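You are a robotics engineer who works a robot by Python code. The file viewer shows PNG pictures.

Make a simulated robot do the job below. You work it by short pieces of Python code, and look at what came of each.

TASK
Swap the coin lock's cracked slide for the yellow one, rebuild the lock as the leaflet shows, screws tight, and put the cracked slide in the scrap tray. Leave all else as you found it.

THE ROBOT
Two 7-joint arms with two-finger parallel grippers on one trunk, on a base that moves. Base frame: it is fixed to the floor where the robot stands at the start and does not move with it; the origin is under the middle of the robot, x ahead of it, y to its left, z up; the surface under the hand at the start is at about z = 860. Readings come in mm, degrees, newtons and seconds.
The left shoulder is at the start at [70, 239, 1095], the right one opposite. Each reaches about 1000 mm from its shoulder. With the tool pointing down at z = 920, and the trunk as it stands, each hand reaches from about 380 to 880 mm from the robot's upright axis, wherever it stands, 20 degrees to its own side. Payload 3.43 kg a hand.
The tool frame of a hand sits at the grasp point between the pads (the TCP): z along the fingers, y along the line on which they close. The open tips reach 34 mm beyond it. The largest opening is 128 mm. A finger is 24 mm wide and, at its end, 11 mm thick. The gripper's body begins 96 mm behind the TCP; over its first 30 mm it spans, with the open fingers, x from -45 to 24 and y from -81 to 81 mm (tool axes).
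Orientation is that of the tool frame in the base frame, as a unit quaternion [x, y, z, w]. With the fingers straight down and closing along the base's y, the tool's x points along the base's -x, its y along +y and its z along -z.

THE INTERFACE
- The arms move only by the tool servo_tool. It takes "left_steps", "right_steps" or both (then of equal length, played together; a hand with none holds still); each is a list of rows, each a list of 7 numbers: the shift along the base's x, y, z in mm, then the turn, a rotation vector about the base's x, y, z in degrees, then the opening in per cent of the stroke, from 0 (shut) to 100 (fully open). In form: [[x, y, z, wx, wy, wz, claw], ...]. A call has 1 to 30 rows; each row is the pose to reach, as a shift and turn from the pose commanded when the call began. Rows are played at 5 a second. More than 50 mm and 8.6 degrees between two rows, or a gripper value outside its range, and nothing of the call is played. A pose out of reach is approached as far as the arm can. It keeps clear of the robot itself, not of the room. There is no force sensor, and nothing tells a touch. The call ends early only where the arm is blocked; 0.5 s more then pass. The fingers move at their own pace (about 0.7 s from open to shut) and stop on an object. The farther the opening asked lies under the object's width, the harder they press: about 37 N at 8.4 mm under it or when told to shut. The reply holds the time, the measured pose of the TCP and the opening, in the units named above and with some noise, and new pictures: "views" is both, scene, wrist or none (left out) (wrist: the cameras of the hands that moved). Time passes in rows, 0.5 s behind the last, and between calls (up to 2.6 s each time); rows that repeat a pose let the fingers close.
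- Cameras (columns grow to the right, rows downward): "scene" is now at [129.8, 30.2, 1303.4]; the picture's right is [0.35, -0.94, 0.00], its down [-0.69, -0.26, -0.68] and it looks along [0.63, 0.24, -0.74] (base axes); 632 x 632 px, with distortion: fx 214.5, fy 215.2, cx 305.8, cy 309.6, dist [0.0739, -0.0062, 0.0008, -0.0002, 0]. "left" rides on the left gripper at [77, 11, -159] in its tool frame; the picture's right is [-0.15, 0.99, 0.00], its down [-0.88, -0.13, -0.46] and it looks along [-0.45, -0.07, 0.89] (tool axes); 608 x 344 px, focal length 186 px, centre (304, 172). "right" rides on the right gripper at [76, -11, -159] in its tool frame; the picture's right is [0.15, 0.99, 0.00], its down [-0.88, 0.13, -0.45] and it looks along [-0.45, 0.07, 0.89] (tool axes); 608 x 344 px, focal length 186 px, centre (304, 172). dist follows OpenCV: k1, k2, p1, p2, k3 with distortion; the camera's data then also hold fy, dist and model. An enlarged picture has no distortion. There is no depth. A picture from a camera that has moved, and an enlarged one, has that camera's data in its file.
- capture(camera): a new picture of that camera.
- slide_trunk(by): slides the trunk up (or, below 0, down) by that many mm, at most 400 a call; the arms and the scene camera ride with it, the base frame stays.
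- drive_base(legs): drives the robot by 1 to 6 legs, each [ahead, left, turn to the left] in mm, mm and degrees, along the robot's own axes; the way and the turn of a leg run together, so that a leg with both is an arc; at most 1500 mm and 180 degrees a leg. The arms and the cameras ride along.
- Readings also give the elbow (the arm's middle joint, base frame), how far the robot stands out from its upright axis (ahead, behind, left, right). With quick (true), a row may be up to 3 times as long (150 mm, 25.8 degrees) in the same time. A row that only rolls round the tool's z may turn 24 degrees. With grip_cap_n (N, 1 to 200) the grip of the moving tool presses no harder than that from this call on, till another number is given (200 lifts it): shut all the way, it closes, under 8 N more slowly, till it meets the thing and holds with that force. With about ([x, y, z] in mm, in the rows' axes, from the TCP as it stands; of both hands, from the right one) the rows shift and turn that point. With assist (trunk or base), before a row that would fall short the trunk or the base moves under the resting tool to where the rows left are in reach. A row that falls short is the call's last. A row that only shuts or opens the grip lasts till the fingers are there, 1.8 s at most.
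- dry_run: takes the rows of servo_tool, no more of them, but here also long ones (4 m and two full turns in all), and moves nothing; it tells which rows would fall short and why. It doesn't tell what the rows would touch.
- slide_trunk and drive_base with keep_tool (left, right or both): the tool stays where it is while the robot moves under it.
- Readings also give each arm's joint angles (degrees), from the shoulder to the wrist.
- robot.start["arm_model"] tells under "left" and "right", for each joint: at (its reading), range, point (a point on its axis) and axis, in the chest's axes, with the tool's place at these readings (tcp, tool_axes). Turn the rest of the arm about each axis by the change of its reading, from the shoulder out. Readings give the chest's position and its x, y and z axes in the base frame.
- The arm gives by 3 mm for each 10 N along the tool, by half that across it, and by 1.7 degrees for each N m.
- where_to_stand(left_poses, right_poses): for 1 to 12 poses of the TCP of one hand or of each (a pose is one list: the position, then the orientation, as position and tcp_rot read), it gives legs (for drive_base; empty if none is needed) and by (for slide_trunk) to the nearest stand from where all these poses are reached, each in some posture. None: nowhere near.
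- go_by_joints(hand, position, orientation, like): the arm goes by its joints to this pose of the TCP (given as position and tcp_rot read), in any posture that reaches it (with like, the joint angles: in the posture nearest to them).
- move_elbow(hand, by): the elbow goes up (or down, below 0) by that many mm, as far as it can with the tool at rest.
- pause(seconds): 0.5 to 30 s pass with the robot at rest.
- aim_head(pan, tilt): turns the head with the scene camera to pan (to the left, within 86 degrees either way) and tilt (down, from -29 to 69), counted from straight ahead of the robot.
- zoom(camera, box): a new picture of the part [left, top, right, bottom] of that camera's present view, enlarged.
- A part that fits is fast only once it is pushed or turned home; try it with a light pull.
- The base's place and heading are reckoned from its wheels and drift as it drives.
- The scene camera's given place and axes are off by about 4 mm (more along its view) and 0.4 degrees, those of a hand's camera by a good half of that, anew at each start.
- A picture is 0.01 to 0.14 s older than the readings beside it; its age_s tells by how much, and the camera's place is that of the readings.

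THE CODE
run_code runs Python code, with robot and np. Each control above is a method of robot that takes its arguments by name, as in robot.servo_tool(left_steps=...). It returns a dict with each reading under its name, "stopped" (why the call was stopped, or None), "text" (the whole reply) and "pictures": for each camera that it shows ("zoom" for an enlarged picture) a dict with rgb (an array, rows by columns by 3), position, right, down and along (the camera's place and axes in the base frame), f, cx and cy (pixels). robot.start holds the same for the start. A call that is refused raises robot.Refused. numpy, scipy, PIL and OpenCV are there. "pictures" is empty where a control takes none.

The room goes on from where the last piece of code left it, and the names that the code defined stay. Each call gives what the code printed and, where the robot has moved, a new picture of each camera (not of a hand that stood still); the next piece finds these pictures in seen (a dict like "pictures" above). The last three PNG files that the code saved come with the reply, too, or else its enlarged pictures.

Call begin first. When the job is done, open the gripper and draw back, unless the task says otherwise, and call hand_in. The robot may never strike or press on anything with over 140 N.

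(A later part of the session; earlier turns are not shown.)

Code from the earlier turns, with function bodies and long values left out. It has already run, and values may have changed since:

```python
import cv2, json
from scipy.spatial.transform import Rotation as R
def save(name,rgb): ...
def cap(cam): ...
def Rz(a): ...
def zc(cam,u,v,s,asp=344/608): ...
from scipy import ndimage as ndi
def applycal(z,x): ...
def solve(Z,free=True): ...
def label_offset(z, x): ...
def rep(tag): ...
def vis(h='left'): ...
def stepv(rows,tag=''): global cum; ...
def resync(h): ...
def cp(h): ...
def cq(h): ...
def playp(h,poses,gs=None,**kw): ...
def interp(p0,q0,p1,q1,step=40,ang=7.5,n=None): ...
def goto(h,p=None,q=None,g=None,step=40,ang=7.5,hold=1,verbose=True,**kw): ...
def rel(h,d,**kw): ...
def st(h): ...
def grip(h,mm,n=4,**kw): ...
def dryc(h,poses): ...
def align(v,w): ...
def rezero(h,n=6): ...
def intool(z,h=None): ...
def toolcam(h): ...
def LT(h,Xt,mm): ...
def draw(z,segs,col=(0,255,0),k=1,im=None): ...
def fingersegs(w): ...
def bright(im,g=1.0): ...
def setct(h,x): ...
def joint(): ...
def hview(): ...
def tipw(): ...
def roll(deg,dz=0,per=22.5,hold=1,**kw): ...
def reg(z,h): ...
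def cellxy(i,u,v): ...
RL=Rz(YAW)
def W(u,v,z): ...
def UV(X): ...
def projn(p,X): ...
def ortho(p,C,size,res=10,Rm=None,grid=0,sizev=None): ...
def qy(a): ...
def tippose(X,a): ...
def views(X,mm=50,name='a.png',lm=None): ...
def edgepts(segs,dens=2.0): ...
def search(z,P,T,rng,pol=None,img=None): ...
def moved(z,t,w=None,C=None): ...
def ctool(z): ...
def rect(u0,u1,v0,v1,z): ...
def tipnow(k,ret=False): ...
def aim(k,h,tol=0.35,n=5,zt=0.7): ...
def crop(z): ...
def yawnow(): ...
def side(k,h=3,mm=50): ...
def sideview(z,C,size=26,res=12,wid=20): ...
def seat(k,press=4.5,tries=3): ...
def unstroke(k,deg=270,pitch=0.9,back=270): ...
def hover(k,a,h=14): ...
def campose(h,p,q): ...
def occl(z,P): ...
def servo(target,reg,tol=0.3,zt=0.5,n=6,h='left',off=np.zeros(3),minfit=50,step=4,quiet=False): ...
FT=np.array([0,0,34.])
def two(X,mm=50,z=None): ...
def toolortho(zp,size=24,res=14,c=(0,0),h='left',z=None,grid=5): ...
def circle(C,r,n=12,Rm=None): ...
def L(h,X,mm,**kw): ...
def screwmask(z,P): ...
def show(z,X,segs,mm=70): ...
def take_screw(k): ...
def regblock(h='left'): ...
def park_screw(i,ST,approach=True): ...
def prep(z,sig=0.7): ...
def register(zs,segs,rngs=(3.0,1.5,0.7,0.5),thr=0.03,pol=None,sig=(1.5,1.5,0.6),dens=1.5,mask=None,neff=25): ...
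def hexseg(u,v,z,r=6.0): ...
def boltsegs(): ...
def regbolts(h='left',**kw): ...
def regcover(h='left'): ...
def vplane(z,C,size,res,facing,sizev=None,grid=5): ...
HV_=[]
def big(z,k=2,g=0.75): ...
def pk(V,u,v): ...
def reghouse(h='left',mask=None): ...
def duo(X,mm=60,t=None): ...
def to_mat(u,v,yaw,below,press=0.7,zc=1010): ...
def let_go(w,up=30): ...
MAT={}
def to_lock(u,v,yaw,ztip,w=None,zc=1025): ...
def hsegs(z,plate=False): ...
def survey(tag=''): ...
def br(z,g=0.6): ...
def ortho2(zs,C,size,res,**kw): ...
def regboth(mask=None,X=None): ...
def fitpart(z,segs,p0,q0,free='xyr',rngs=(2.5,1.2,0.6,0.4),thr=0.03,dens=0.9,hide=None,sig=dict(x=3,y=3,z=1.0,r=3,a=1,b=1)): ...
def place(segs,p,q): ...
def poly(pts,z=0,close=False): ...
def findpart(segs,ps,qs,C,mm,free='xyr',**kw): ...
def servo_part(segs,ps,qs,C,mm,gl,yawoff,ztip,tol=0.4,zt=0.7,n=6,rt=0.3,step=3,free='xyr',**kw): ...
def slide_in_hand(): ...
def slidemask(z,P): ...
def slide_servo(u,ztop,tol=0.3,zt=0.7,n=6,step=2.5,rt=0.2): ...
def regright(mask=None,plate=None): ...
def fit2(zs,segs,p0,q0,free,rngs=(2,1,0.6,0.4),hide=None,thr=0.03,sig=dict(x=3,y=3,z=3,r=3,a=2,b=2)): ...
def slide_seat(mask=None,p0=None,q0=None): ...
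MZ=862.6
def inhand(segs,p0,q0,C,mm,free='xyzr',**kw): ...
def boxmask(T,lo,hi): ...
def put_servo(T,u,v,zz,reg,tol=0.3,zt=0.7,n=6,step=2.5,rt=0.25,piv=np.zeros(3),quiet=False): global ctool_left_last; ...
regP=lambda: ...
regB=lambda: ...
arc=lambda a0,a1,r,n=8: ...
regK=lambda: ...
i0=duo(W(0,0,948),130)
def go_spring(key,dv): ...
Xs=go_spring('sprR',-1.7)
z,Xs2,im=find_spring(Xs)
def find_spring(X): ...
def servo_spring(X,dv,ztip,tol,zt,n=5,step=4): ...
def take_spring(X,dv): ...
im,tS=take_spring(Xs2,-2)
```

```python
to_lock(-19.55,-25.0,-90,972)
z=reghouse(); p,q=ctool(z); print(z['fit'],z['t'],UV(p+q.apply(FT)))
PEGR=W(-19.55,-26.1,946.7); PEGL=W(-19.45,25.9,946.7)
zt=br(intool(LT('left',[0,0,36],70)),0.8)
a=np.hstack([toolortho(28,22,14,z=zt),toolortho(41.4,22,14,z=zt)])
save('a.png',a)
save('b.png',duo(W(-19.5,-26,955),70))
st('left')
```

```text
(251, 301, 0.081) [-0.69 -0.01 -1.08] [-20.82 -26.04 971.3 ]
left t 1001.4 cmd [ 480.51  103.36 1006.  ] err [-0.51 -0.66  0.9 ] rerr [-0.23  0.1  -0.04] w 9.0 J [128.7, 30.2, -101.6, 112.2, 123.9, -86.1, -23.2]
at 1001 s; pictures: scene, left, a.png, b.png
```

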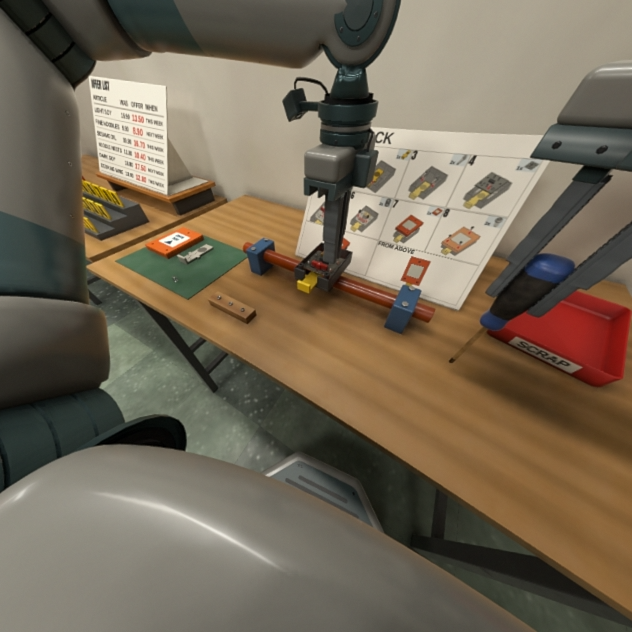

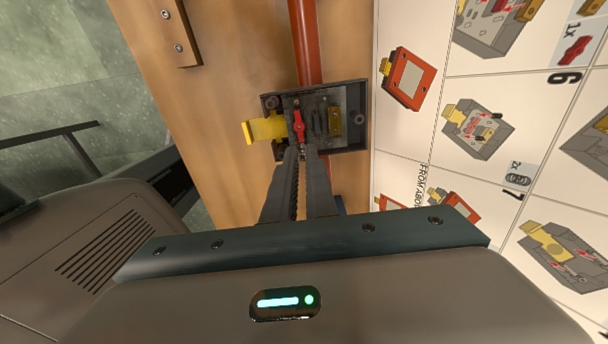

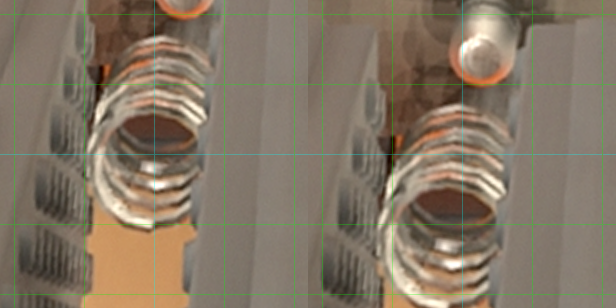

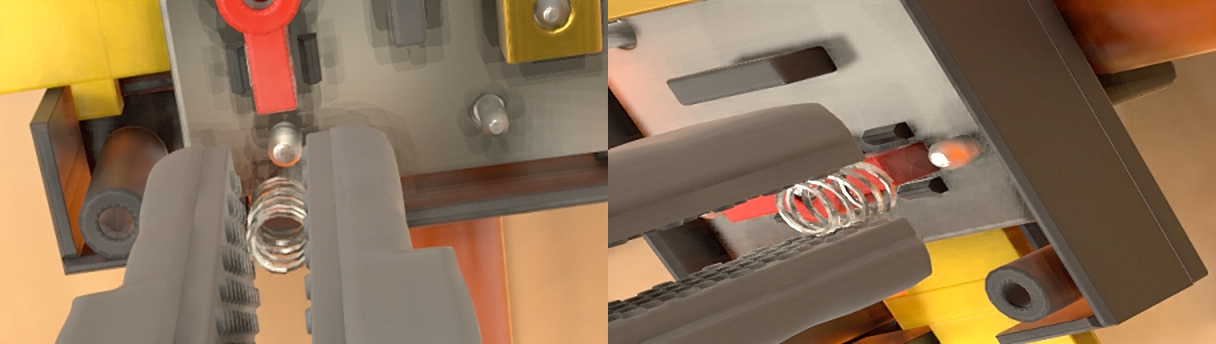

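```python
SB=np.array([-0.95,0.0,41.4])
z=servo(PEGR+[0,0,7],reghouse,off=SB,tol=0.5,zt=1.0,quiet=True)
z=servo(PEGR+[0,0,1.5],reghouse,off=SB,tol=0.3,zt=0.6,quiet=False,step=2.5)
p,q=ctool(z); print('fingertip',UV(p+q.apply(FT)))
zl=moved(L('left',PEGR,50),z['t'])
zr=regright(); zr2=moved(L('right',PEGR+[0,0,4],50),zr['t']); print(zr['fit'],zr['t'])
segs=circle(PEGR,2.0)+circle(p+q.apply(SB),4.5)
save('a.png',np.hstack([draw(br(zl,0.8),segs),draw(br(zr2,0.8),segs)]))
save('b.png',np.hstack([bright(zl['rgb'],0.8),bright(zr2['rgb'],0.8)]))
```

```text
servo ok [-0.25 -0.26 -0.04] (232, 288, 0.083) [ 0.62 -0.53 -1.15]
  servo err [-0.25 -0.26  5.46] (232, 288, 0.08) [ 0.62 -0.53 -1.14]
  servo err [ 0.77 -0.21 -0.45] (222, 275, 0.082) [ 0.21 -1.2  -1.22]
  servo err [ 0.47  0.47 -0.49] (226, 289, 0.072) [ 0.63  0.05 -1.24]
  servo err [-0.08 -0.3  -0.47] (231, 290, 0.053) [ 0.35  0.04 -0.41]
  servo err [-0.24 -0.53 -0.39] (236, 290, 0.059) [ 0.37 -0.05 -0.4 ]
  servo err [ 0.3   0.36 -0.14] (239, 289, 0.063) [ 0.33  0.07 -1.14]
fingertip [-19.24 -24.76 955.45]
(230, 485, 0.162) [ 0.54  0.01 -1.64]
at 1005 s; pictures: scene, left, a.png, b.png
```

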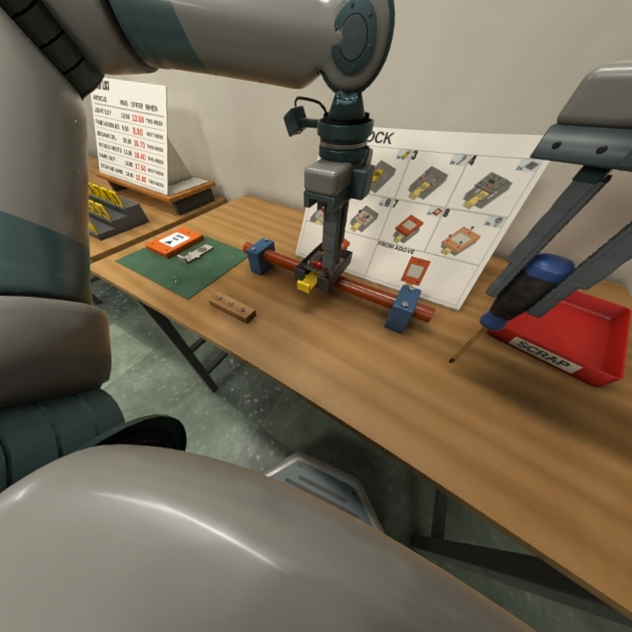

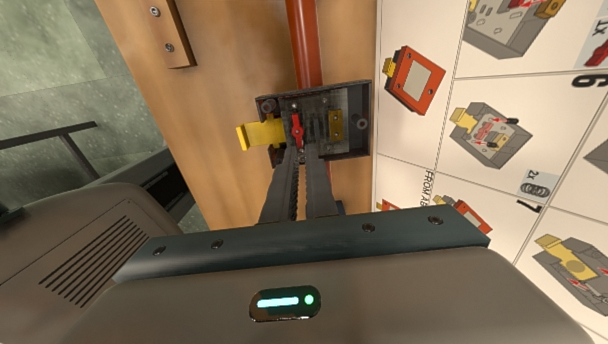

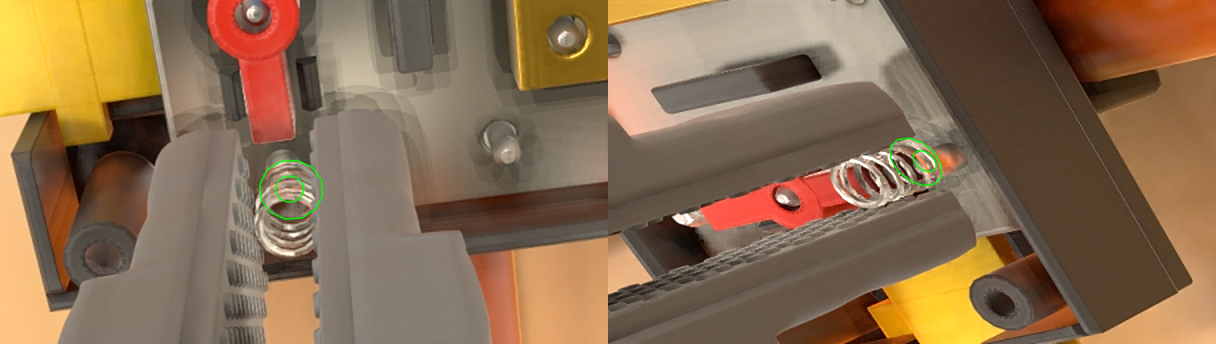

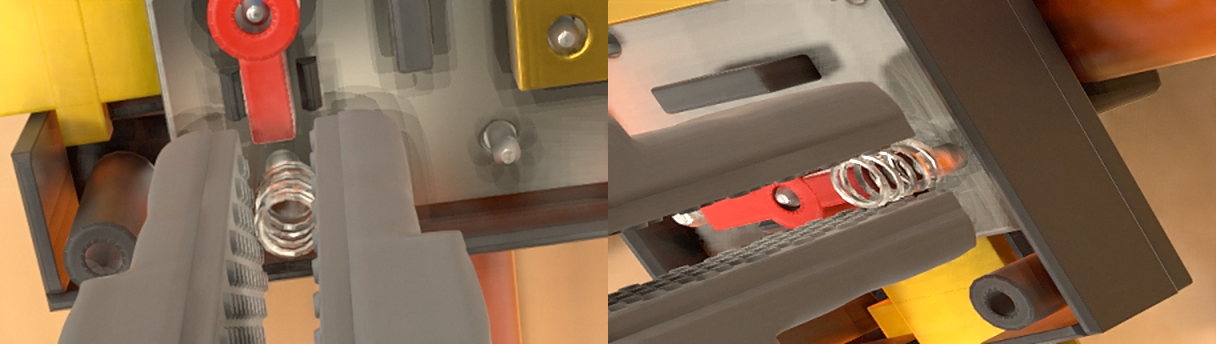

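```python
def lower_spring(PEG,SB):
    rel('left',[0,0,-3.5],step=1.2,verbose=False)
    z=reghouse(); p,q=ctool(z); e=PEG-(p+q.apply(SB)); print(UV(p+q.apply(SB)),z['fit'])
    zb=(p+q.apply(SB))[2]
    rel('left',[e[0]*.6,e[1]*.6,940.5-zb],step=1.2,verbose=False)
    z=reghouse(); p,q=ctool(z); print(UV(p+q.apply(SB)),z['fit'],'tips',UV(p+q.apply(FT)))
    st('left')
    return z
z=lower_spring(PEGR,SB)
save('b.png',duo(PEGR+[0,0,2],50))
```

```text
[-19.29 -25.17 945.06] (220, 276, 0.075)
[-18.83 -25.94 941.56] (220, 275, 0.077) tips [-18.82 -24.97 948.96]
left t 1007.4 cmd [481.38 104.23 983.29] err [-0.68 -0.43  0.21] rerr [-0.23  0.1  -0.04] w 9.0 J [126.7, 30.5, -102.2, 113.9, 121.6, -84.5, -22.2]
at 1007 s; pictures: scene, left, b.png
```

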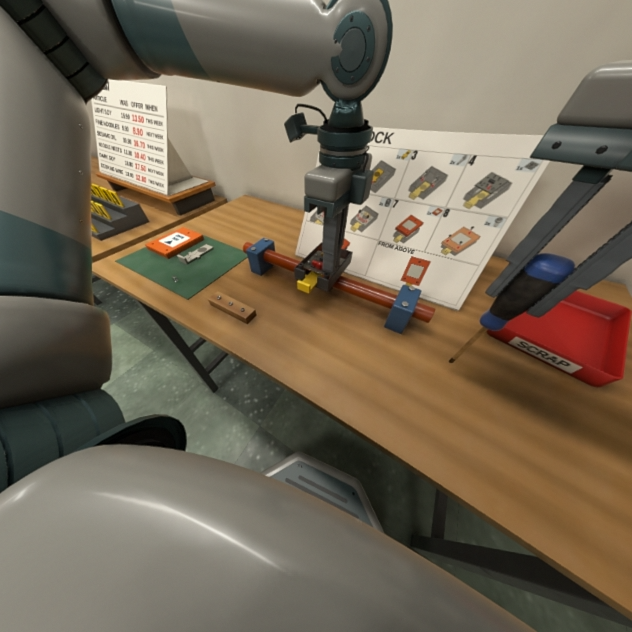

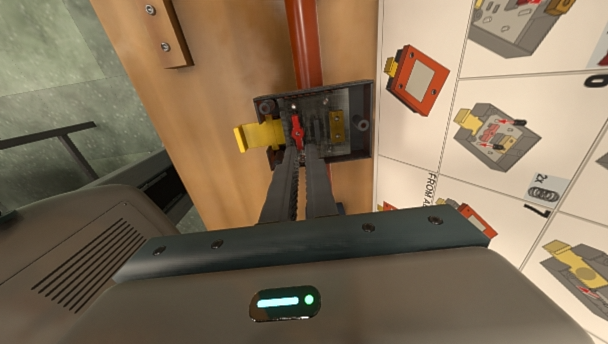

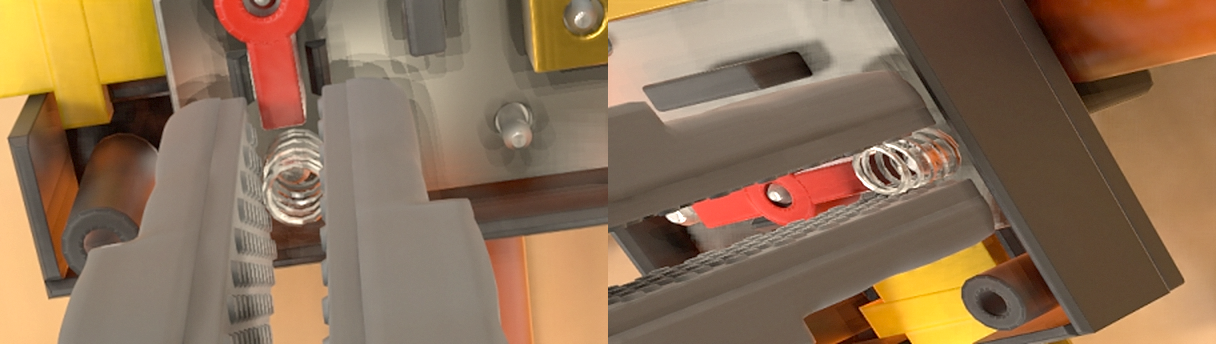

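```python
rel('left',[*RL.apply([-0.4,0,0])[:2],-0.8],step=1,verbose=False)
let_go(13.5,up=30)
st('left')
save('b.png',duo(PEGR+[0,0,2],50))
```

```text
left t 1012.0 cmd [ 480.99  104.3  1012.49] err [-0.89 -1.1  -0.69] rerr [-0.23  0.1  -0.04] w 13.9 J [128.9, 30.2, -101.1, 111.6, 124.2, -86.9, -23.6]
at 1012 s; pictures: scene, left, b.png
```

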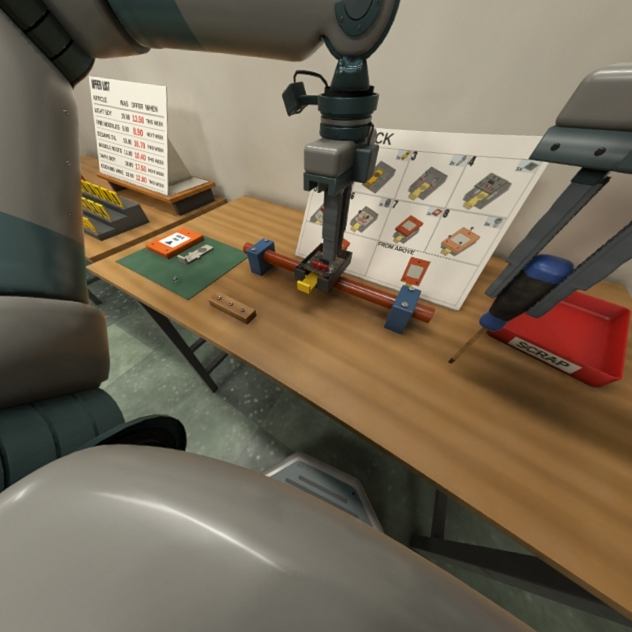

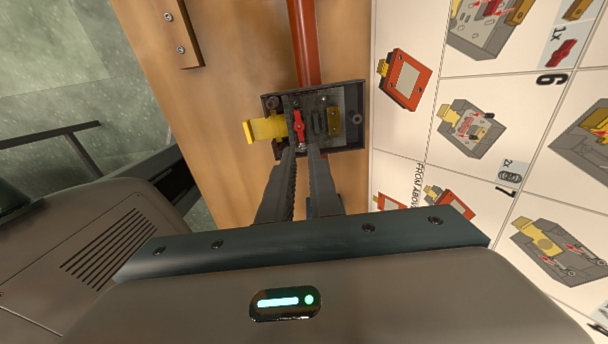

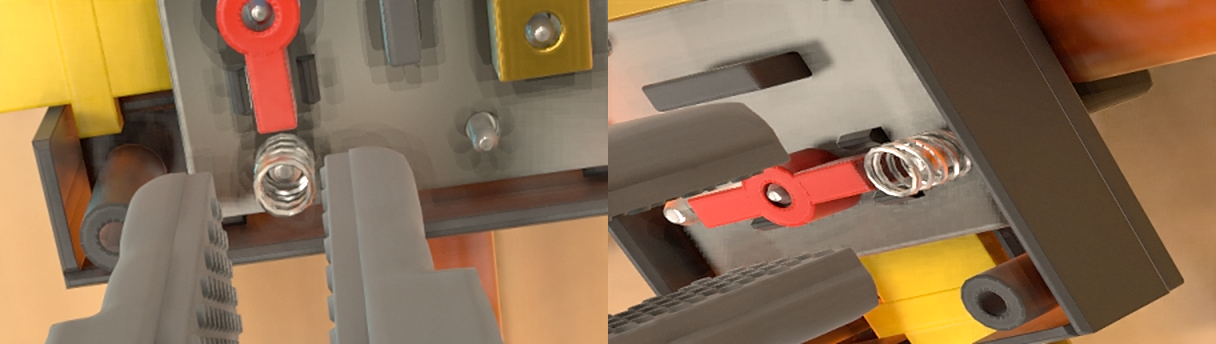

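```python
X=go_spring('sprL',+2.4)
z,Xn,im=find_spring(X)
save('a.png',im); save('b.png',big(L('left',X,70),2))
st('left'); print(UV(X))
```

```text
spring [-161.54  325.94  869.3 ] size 14.1 9.4
left t 1017.3 cmd [407.29 473.31 925.8 ] err [-0.69  0.89 -1.6 ] rerr [-0.22  0.26 -0.2 ] w 21.9 J [126.2, 82.7, -103.2, 122.1, 106.4, -106.6, -59.4]
[-161.   326.4  869.3]
at 1017 s; pictures: scene, left, a.png, b.png
```

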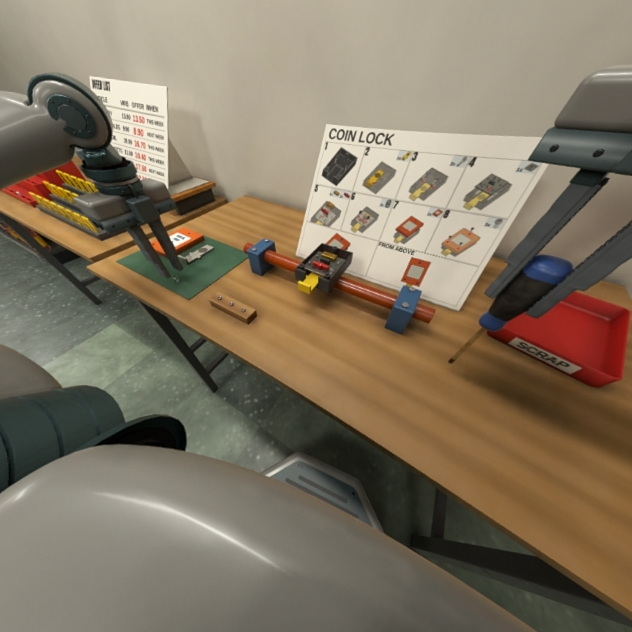

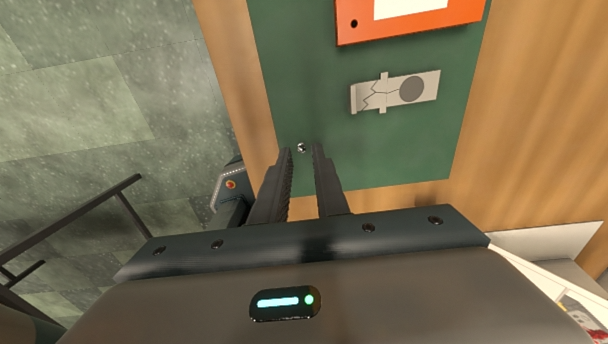

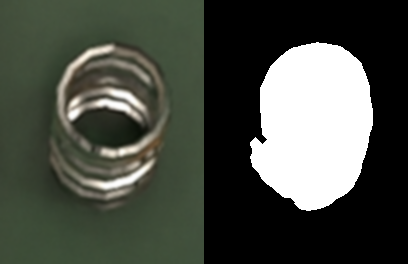

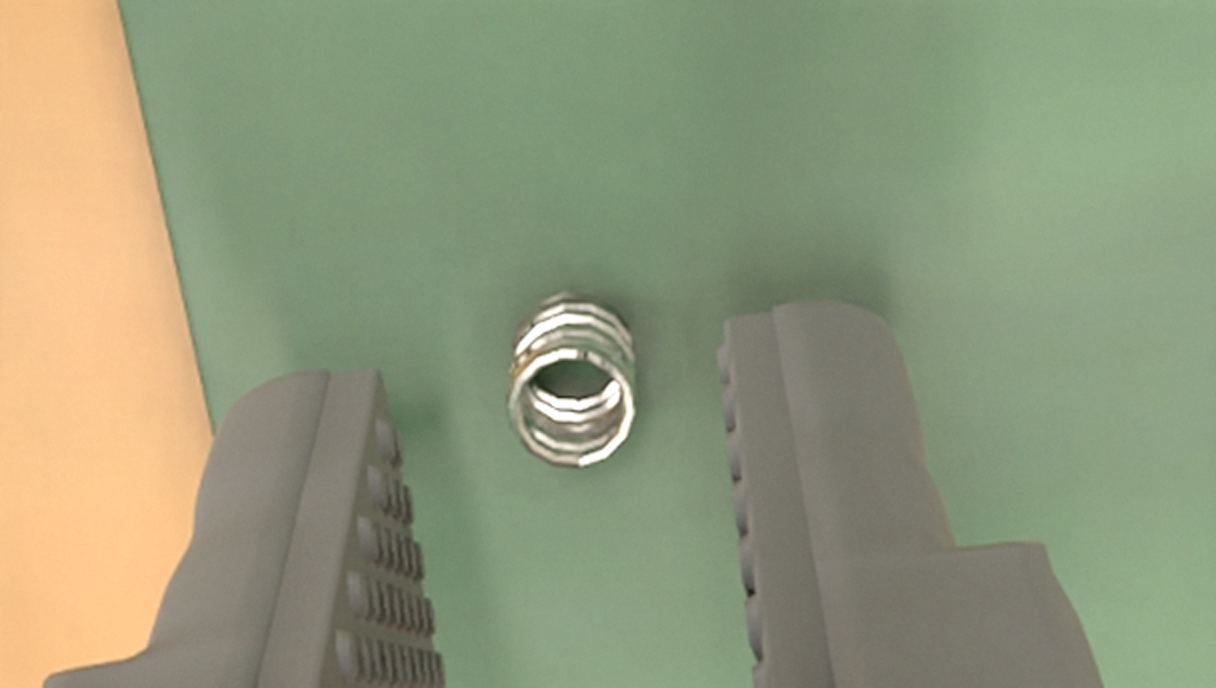

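```python
im,t=take_spring(Xn,+1.6)
save('a.png',im); print(t); st('left')
```

```text
spring [-161.54  325.94  869.3 ] size 14.0 9.5
   err [ 0.56  0.51 11.55]
  spring [-160.54  325.4   869.3 ] size 14.2 9.0
   err [-0.19 -1.53  0.62]
  spring [-161.54  327.03  869.3 ] size 14.4 9.0
   err [ 0.12  0.05 -1.2 ]
  spring [-161.54  327.03  869.3 ] size 14.3 9.2
   err [0.12 0.05 7.8 ]
  spring [-160.29  325.48  869.3 ] size 14.9 7.7
   err [-1.51  1.13  2.27]
  spring [-160.42  325.07  869.3 ] size 14.8 7.4
   err [ 0.39  0.11 -0.88]
  spring [-160.    325.57  869.3 ] size 14.7 7.7
   err [ 0.69 -0.44 -0.31]
  spring [-160.46  326.48  869.3 ] size 14.7 7.4
   err [-0.13 -0.6  -0.51]
left t 1023.7 cmd [407.5  473.35 904.45] err [-0.1  -0.55 -0.45] rerr [-0.16  0.02 -0.04] w 8.4 J [123.8, 83.7, -103.7, 123.4, 104.4, -104.3, -59.6]
mid point in tool [ 2.2   0.14 34.79]
[ 2.2   0.14 34.79]
left t 1026.2 cmd [407.5  473.35 937.45] err [-1.7  -0.15  0.15] rerr [-0.16  0.02 -0.04] w 8.4 J [130.7, 82.1, -106.2, 121.5, 107.8, -107.4, -59.3]
at 1026 s; pictures: scene, left, a.png
```

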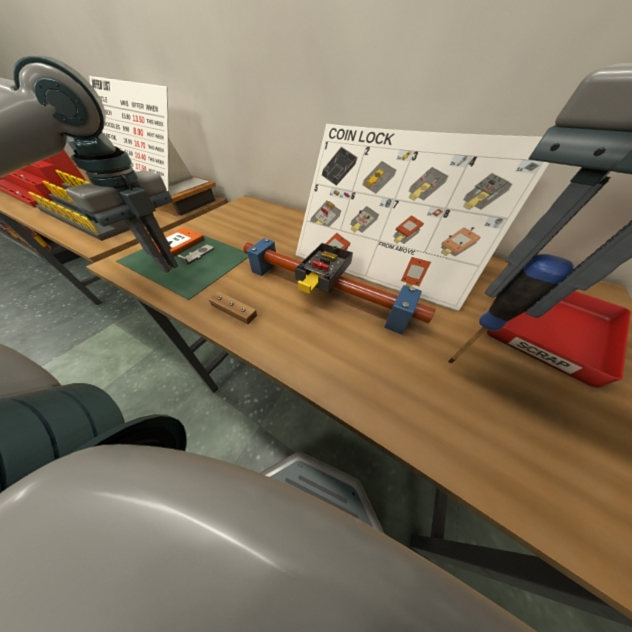

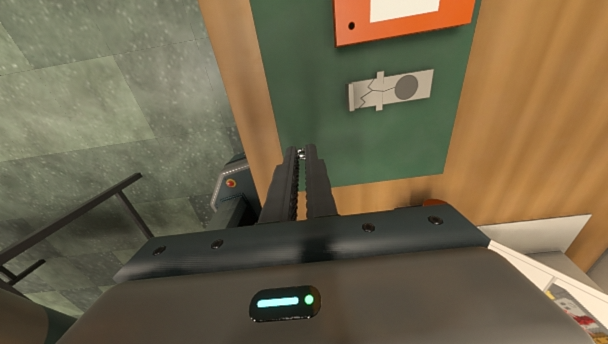

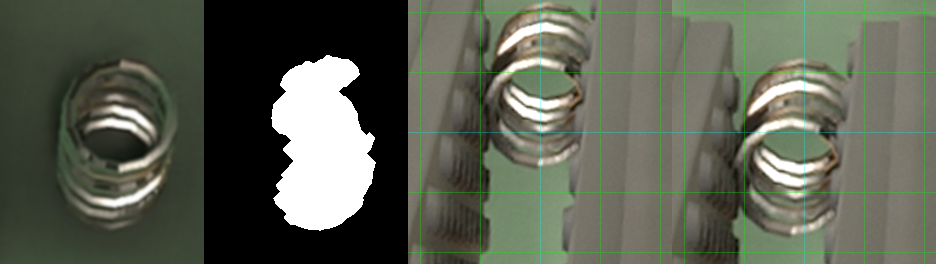

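```python
SB=np.array([1.55,0.0,41.5])
to_lock(-19.45,24.35,-90,972)
z=servo(PEGL+[0,0,7],reghouse,off=SB,tol=0.5,zt=1.0,quiet=True)
z=servo(PEGL+[0,0,1.5],reghouse,off=SB,tol=0.35,zt=0.6,quiet=False,step=2.5)
p,q=ctool(z); print('fingertip',UV(p+q.apply(FT)))
zl=moved(L('left',PEGL,50),z['t'])
zr=regright(); zr2=moved(L('right',PEGL+[0,0,4],50),zr['t']); print(zr['fit'],zr['t'])
segs=circle(PEGL,2.0)+circle(p+q.apply(SB),4.5)
save('a.png',np.vstack([np.hstack([draw(br(zl,0.8),segs),draw(br(zr2,0.8),segs)]),np.hstack([bright(zl['rgb'],0.8),bright(zr2['rgb'],0.8)])]))
```

```text
servo ok [-0.31 -0.21 -0.05] (185, 232, 0.088) [ 0.76  0.1  -0.75]
  servo err [-0.31 -0.22  5.45] (185, 232, 0.087) [ 0.76  0.1  -0.75]
  servo err [0.26 0.57 0.28] (188, 227, 0.092) [ 0.38  0.12 -1.09]
  servo err [0.26 0.34 0.34] (183, 227, 0.099) [ 0.29  0.17 -1.1 ]
  servo err [0.35 0.07 0.42] (190, 226, 0.092) [ 0.21  0.15 -1.17]
  servo err [ 0.47 -0.02  0.62] (184, 226, 0.083) [ 0.32 -0.26 -1.22]
  servo err [ 0.13  0.21 -0.3 ] (178, 223, 0.084) [-0.19 -0.63 -0.63]
fingertip [-19.31  24.59 955.41]
(225, 484, 0.188) [-0.71 -0.1  -2.13]
at 1036 s; pictures: scene, left, a.png
```

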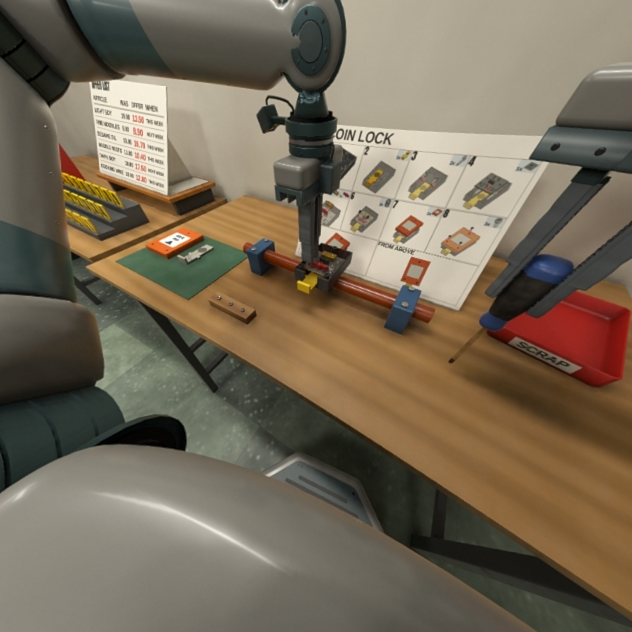

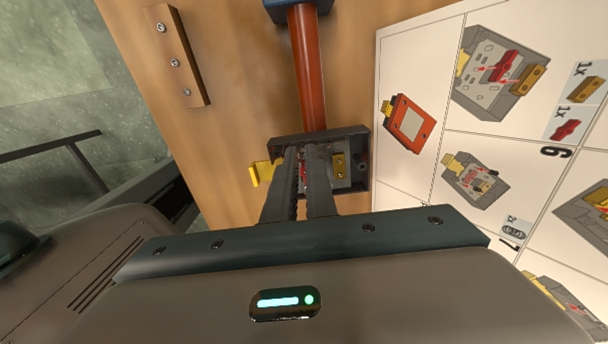

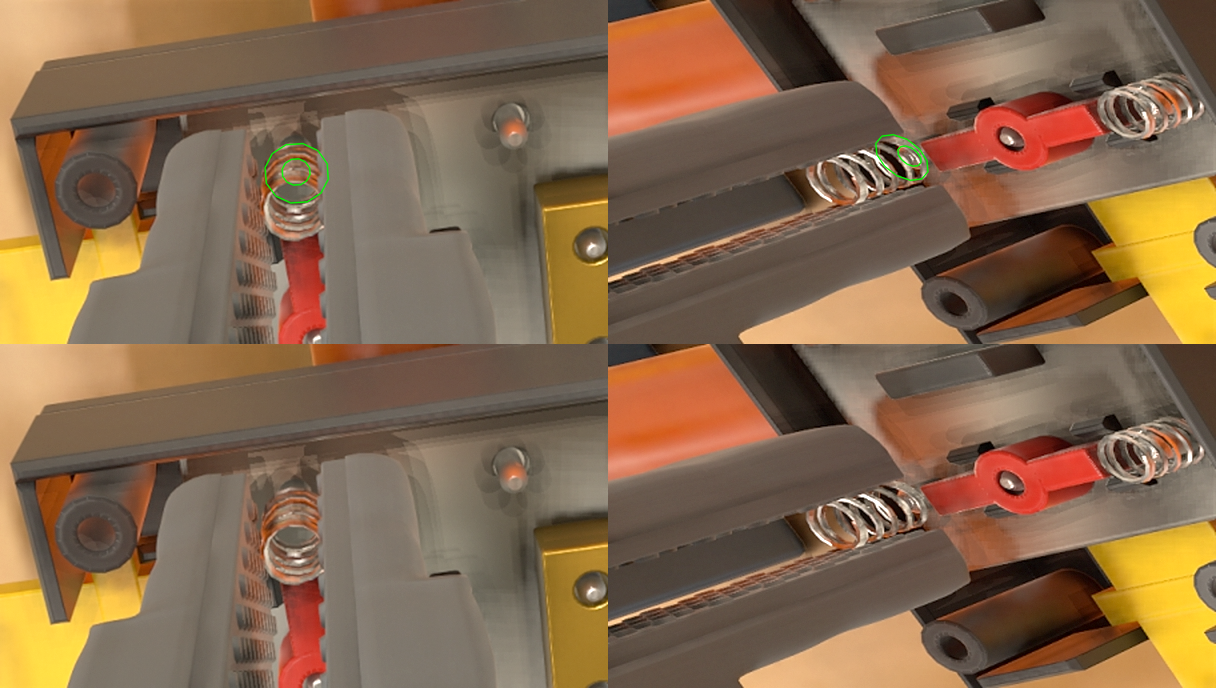

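```python
z=lower_spring(PEGL,SB)
save('b.png',duo(PEGL+[0,0,2],50))
```

```text
[-20.27  26.24 944.97] (182, 221, 0.074)
[-19.73  25.65 940.03] (186, 220, 0.072) tips [-19.74  24.13 947.54]
left t 1038.5 cmd [490.52 151.76 982.78] err [-1.12  1.04 -0.68] rerr [-0.16  0.02 -0.04] w 8.4 J [127.7, 36.3, -104.7, 115.0, 120.6, -85.7, -27.2]
at 1039 s; pictures: scene, left, b.png
```

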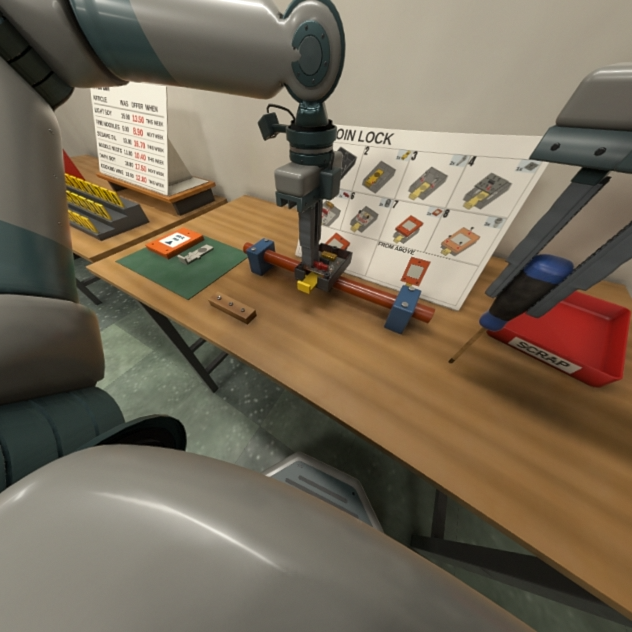

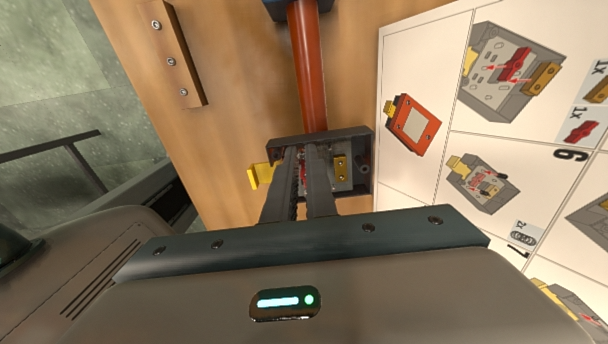

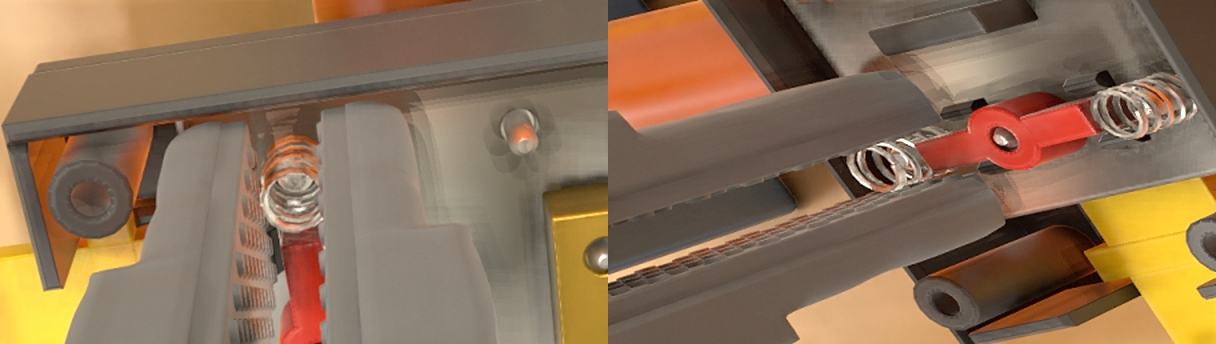

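```python
let_go(13.5,up=35)
print(type(HV_), (len(HV_) if hasattr(HV_,'__len__') else None))
try:
    for k,v in (HV_.items() if isinstance(HV_,dict) else enumerate(HV_)):
        print(k,type(v), UV(v['position']) if isinstance(v,dict) else '', v.get('cam') if isinstance(v,dict) else '', v['rgb'].shape if isinstance(v,dict) else '')
except Exception as e: print(e)
save('b.png',duo(W(0,0,948),130))
```

```text
<class 'list'> 3
0 <class 'tuple'>   
1 <class 'tuple'>   
2 <class 'tuple'>
at 1042 s; pictures: scene, left, b.png
```

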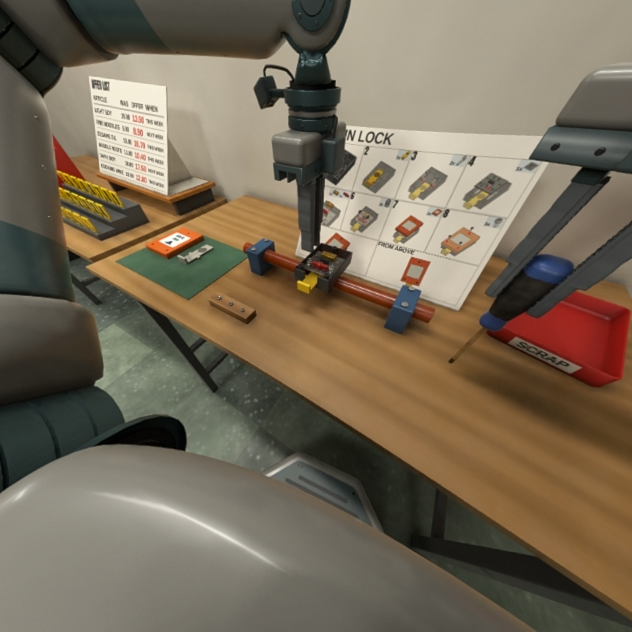

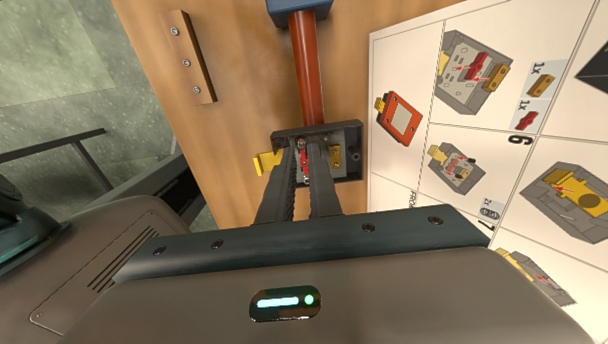

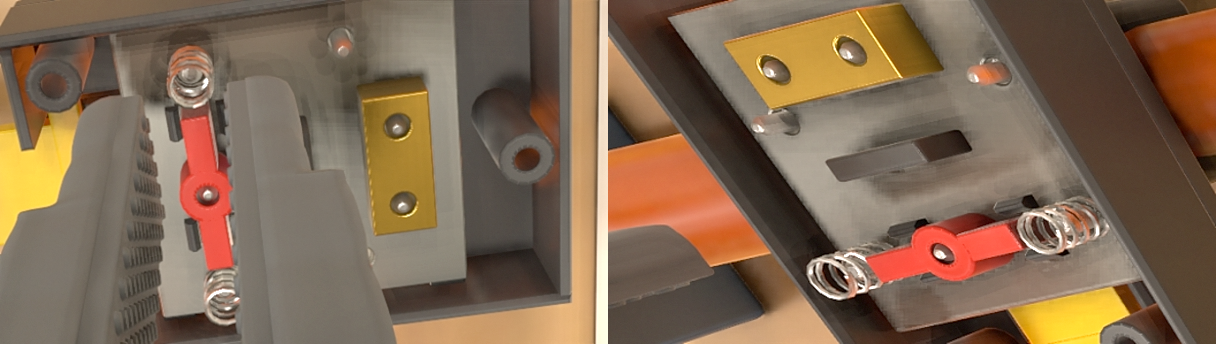

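```python
for t_ in HV_:
    print([ (type(x).__name__, (UV(x['position']), x.get('cam'), x['rgb'].shape, UV(x['tcp']) if 'tcp' in x else None, (x['q']*qy(0).inv()).as_rotvec(degrees=True) if 'q' in x else None, x.get('w')) if isinstance(x,dict) else None) for x in t_])
```

```text
[('dict', (array([ -13.15,   13.4 , 1185.83]), 'left', (344, 608, 3), array([  63.03,    1.69, 1028.5 ]), array([-0.01, -0.11,  0.12]), 127.9)), ('dict', (array([ -13.15,   13.4 , 1185.83]), 'left', (344, 608, 3), array([  63.03,    1.69, 1028.5 ]), array([-0.01, -0.11,  0.12]), 127.9)), ('dict', (array([ -13.15,   13.4 , 1185.83]), 'left', (344, 608, 3), array([  63.03,    1.69, 1028.5 ]), array([-0.01, -0.11,  0.12]), 127.9))]
[('dict', (array([ -96.08,   11.58, 1166.25]), 'left', (344, 608, 3), array([ -19.48,   -0.01, 1008.9 ]), array([ 0.08, -0.35,  0.12]), 127.9)), ('dict', (array([ -96.08,   11.58, 1166.25]), 'left', (344, 608, 3), array([ -19.48,   -0.01, 1008.9 ]), array([ 0.08, -0.35,  0.12]), 127.9)), ('dict', (array([ -96.08,   11.58, 1166.25]), 'left', (344, 608, 3), array([ -19.48,   -0.01, 1008.9 ]), array([ 0.08, -0.35,  0.12]), 127.9))]
[('dict', (array([-180.42,   12.15, 1113.28]), 'left', (344, 608, 3), array([ -40.13,   -0.04, 1010.3 ]), array([ -4.86, -27.2 ,  -0.2 ]), 127.9)), ('dict', (array([-180.42,   12.15, 1113.28]), 'left', (344, 608, 3), array([ -40.13,   -0.04, 1010.3 ]), array([ -4.86, -27.2 ,  -0.2 ]), 127.9)), ('dict', (array([-180.42,   12.15, 1113.28]), 'left', (344, 608, 3), array([ -40.13,   -0.04, 1010.3 ]), array([ -4.86, -27.2 ,  -0.2 ]), 127.9))]
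at 1042 s; pictures: none, as the robot has not moved
```

```python
goto('left',[*cp('left')[:2],1035],verbose=False)
goto('left',W(-19.5,0,1035),qy(0),g=100,step=25,verbose=False)
goto('left',W(-19.5,0,1009),verbose=False)
def cmp_(i):
    z=regboth(); zz=moved(L('left',W(-10,0,945),165),z['t']); print(z['fit'],z['t'])
    old=HV_[i]
    return zz,old
zz,old=cmp_(1)
print([o['f'] for o in old],zz['f'])
o=max(old,key=lambda x:-abs(x['f']-zz['f']))
a=np.hstack([bright(ortho(o,W(-5,0,948),130,5,sizev=100),0.7),bright(ortho(zz,W(-5,0,948),130,5,sizev=100),0.7)])
save('a.png',a)
qv=R.from_rotvec([-4.86,-27.2,-0.2],degrees=True)*qy(0)
goto('left',W(-40.1,0,1010.3),qv,step=25)
zz=L('left',W(-10,0,945),165)
z=reghouse(); zz=moved(zz,z['t']); print(z['fit'],z['t'])
o=max(HV_[2],key=lambda x:-abs(x['f']-zz['f']))
b=np.hstack([bright(ortho(o,W(-5,0,950),140,5,sizev=100),0.7),bright(ortho(zz,W(-5,0,950),140,5,sizev=100),0.7)])
save('b.png',b)
```

```text
(391, 590, 0.12) [-0.31 -0.14 -0.7 ]
[575.2, 1064.0, 1163.3] 874.5
left t 1048.5 cmd [ 464.94  131.73 1010.3 ] err [-1.44 -0.23 -0.2 ] rerr [0.12 0.1  0.03] w 127.9 J [149.8, 35.1, -118.3, 135.0, 104.0, -61.9, 80.7]
(300, 474, 0.112) [-0.68  0.68 -0.86]
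at 1049 s; pictures: scene, left, a.png, b.png
```

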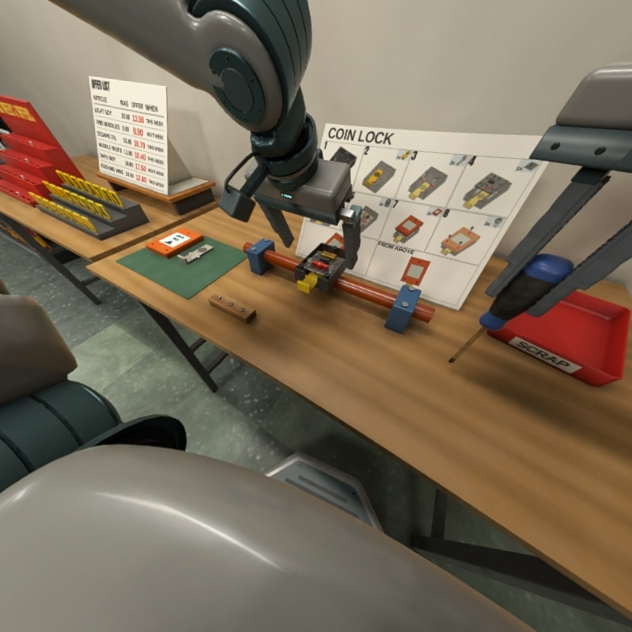

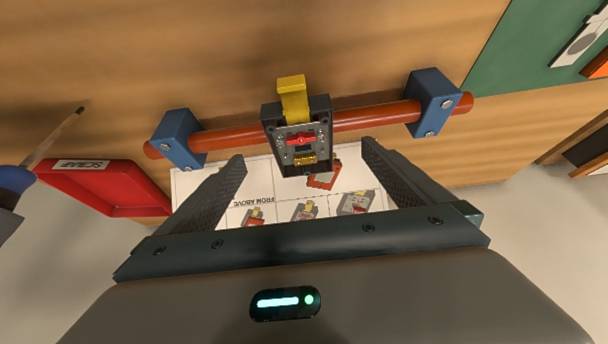

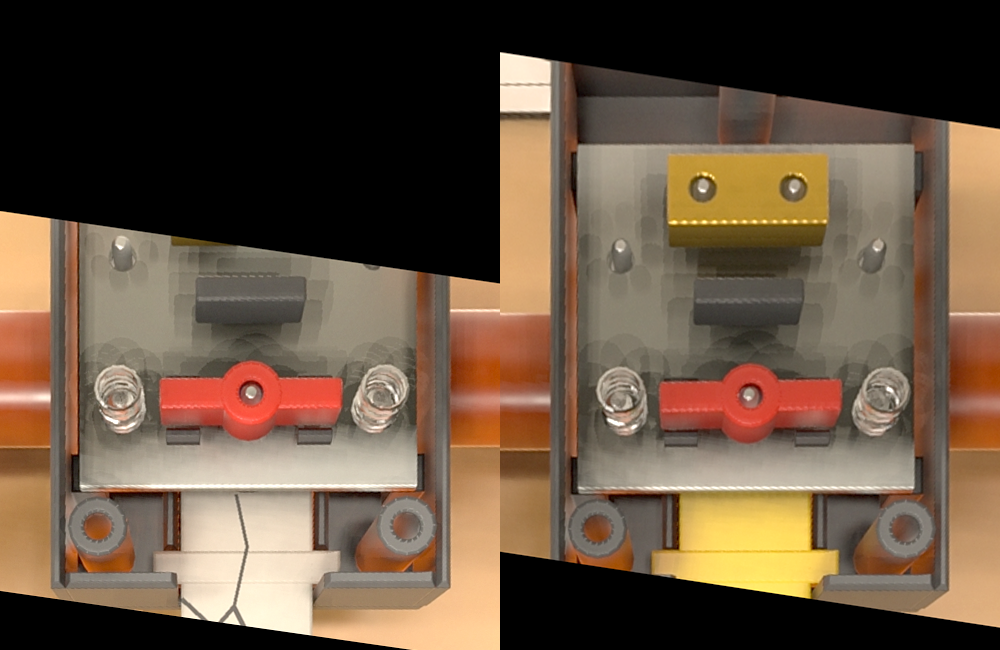

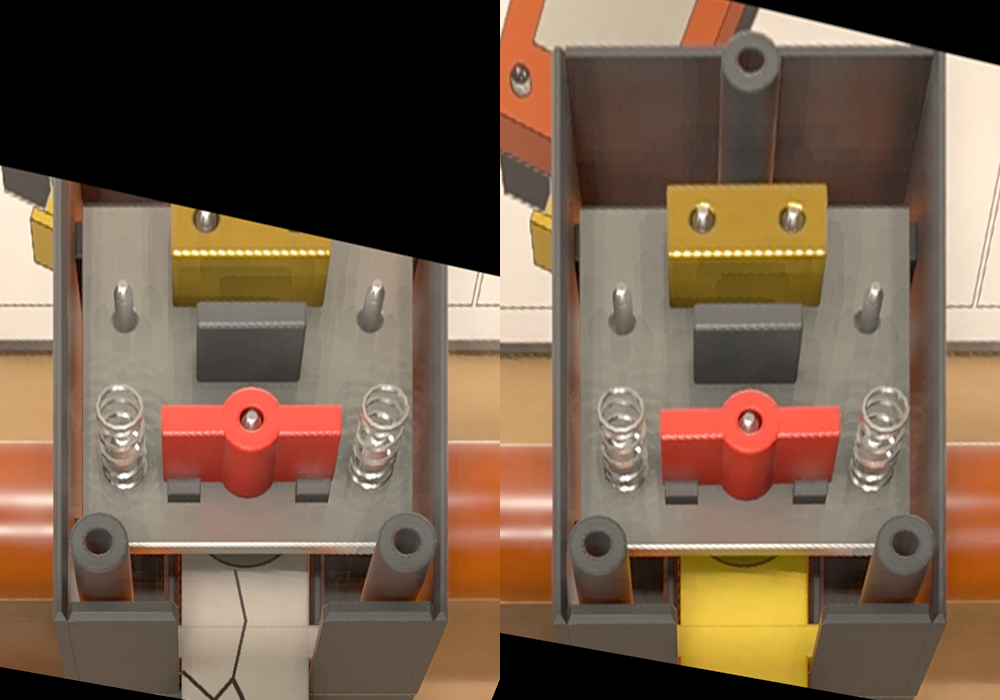

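```python
goto('left',W(-40,0,1040),qy(0),step=25,verbose=False)
goto('left',W(-53,300,1040),qy(0),step=35,verbose=False)
st('left')
p=cap('scene')
z1=zc('scene',365,190,115) ; z2=zc('scene',455,200,115); z3=zc('scene',350,225,90); z4=zc('scene',430,255,110)
save('a.png',np.vstack([np.hstack([z1['rgb'],z2['rgb']]),np.hstack([z3['rgb'],z4['rgb']])]))
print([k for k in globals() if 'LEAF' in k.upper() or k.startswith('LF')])
import os; print(sorted(os.listdir('.')))
```

```text
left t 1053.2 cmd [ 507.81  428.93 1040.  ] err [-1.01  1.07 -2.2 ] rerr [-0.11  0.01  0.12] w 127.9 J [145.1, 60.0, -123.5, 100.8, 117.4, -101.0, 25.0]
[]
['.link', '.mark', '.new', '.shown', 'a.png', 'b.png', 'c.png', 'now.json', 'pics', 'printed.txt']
at 1053 s; pictures: scene, left, a.png
```

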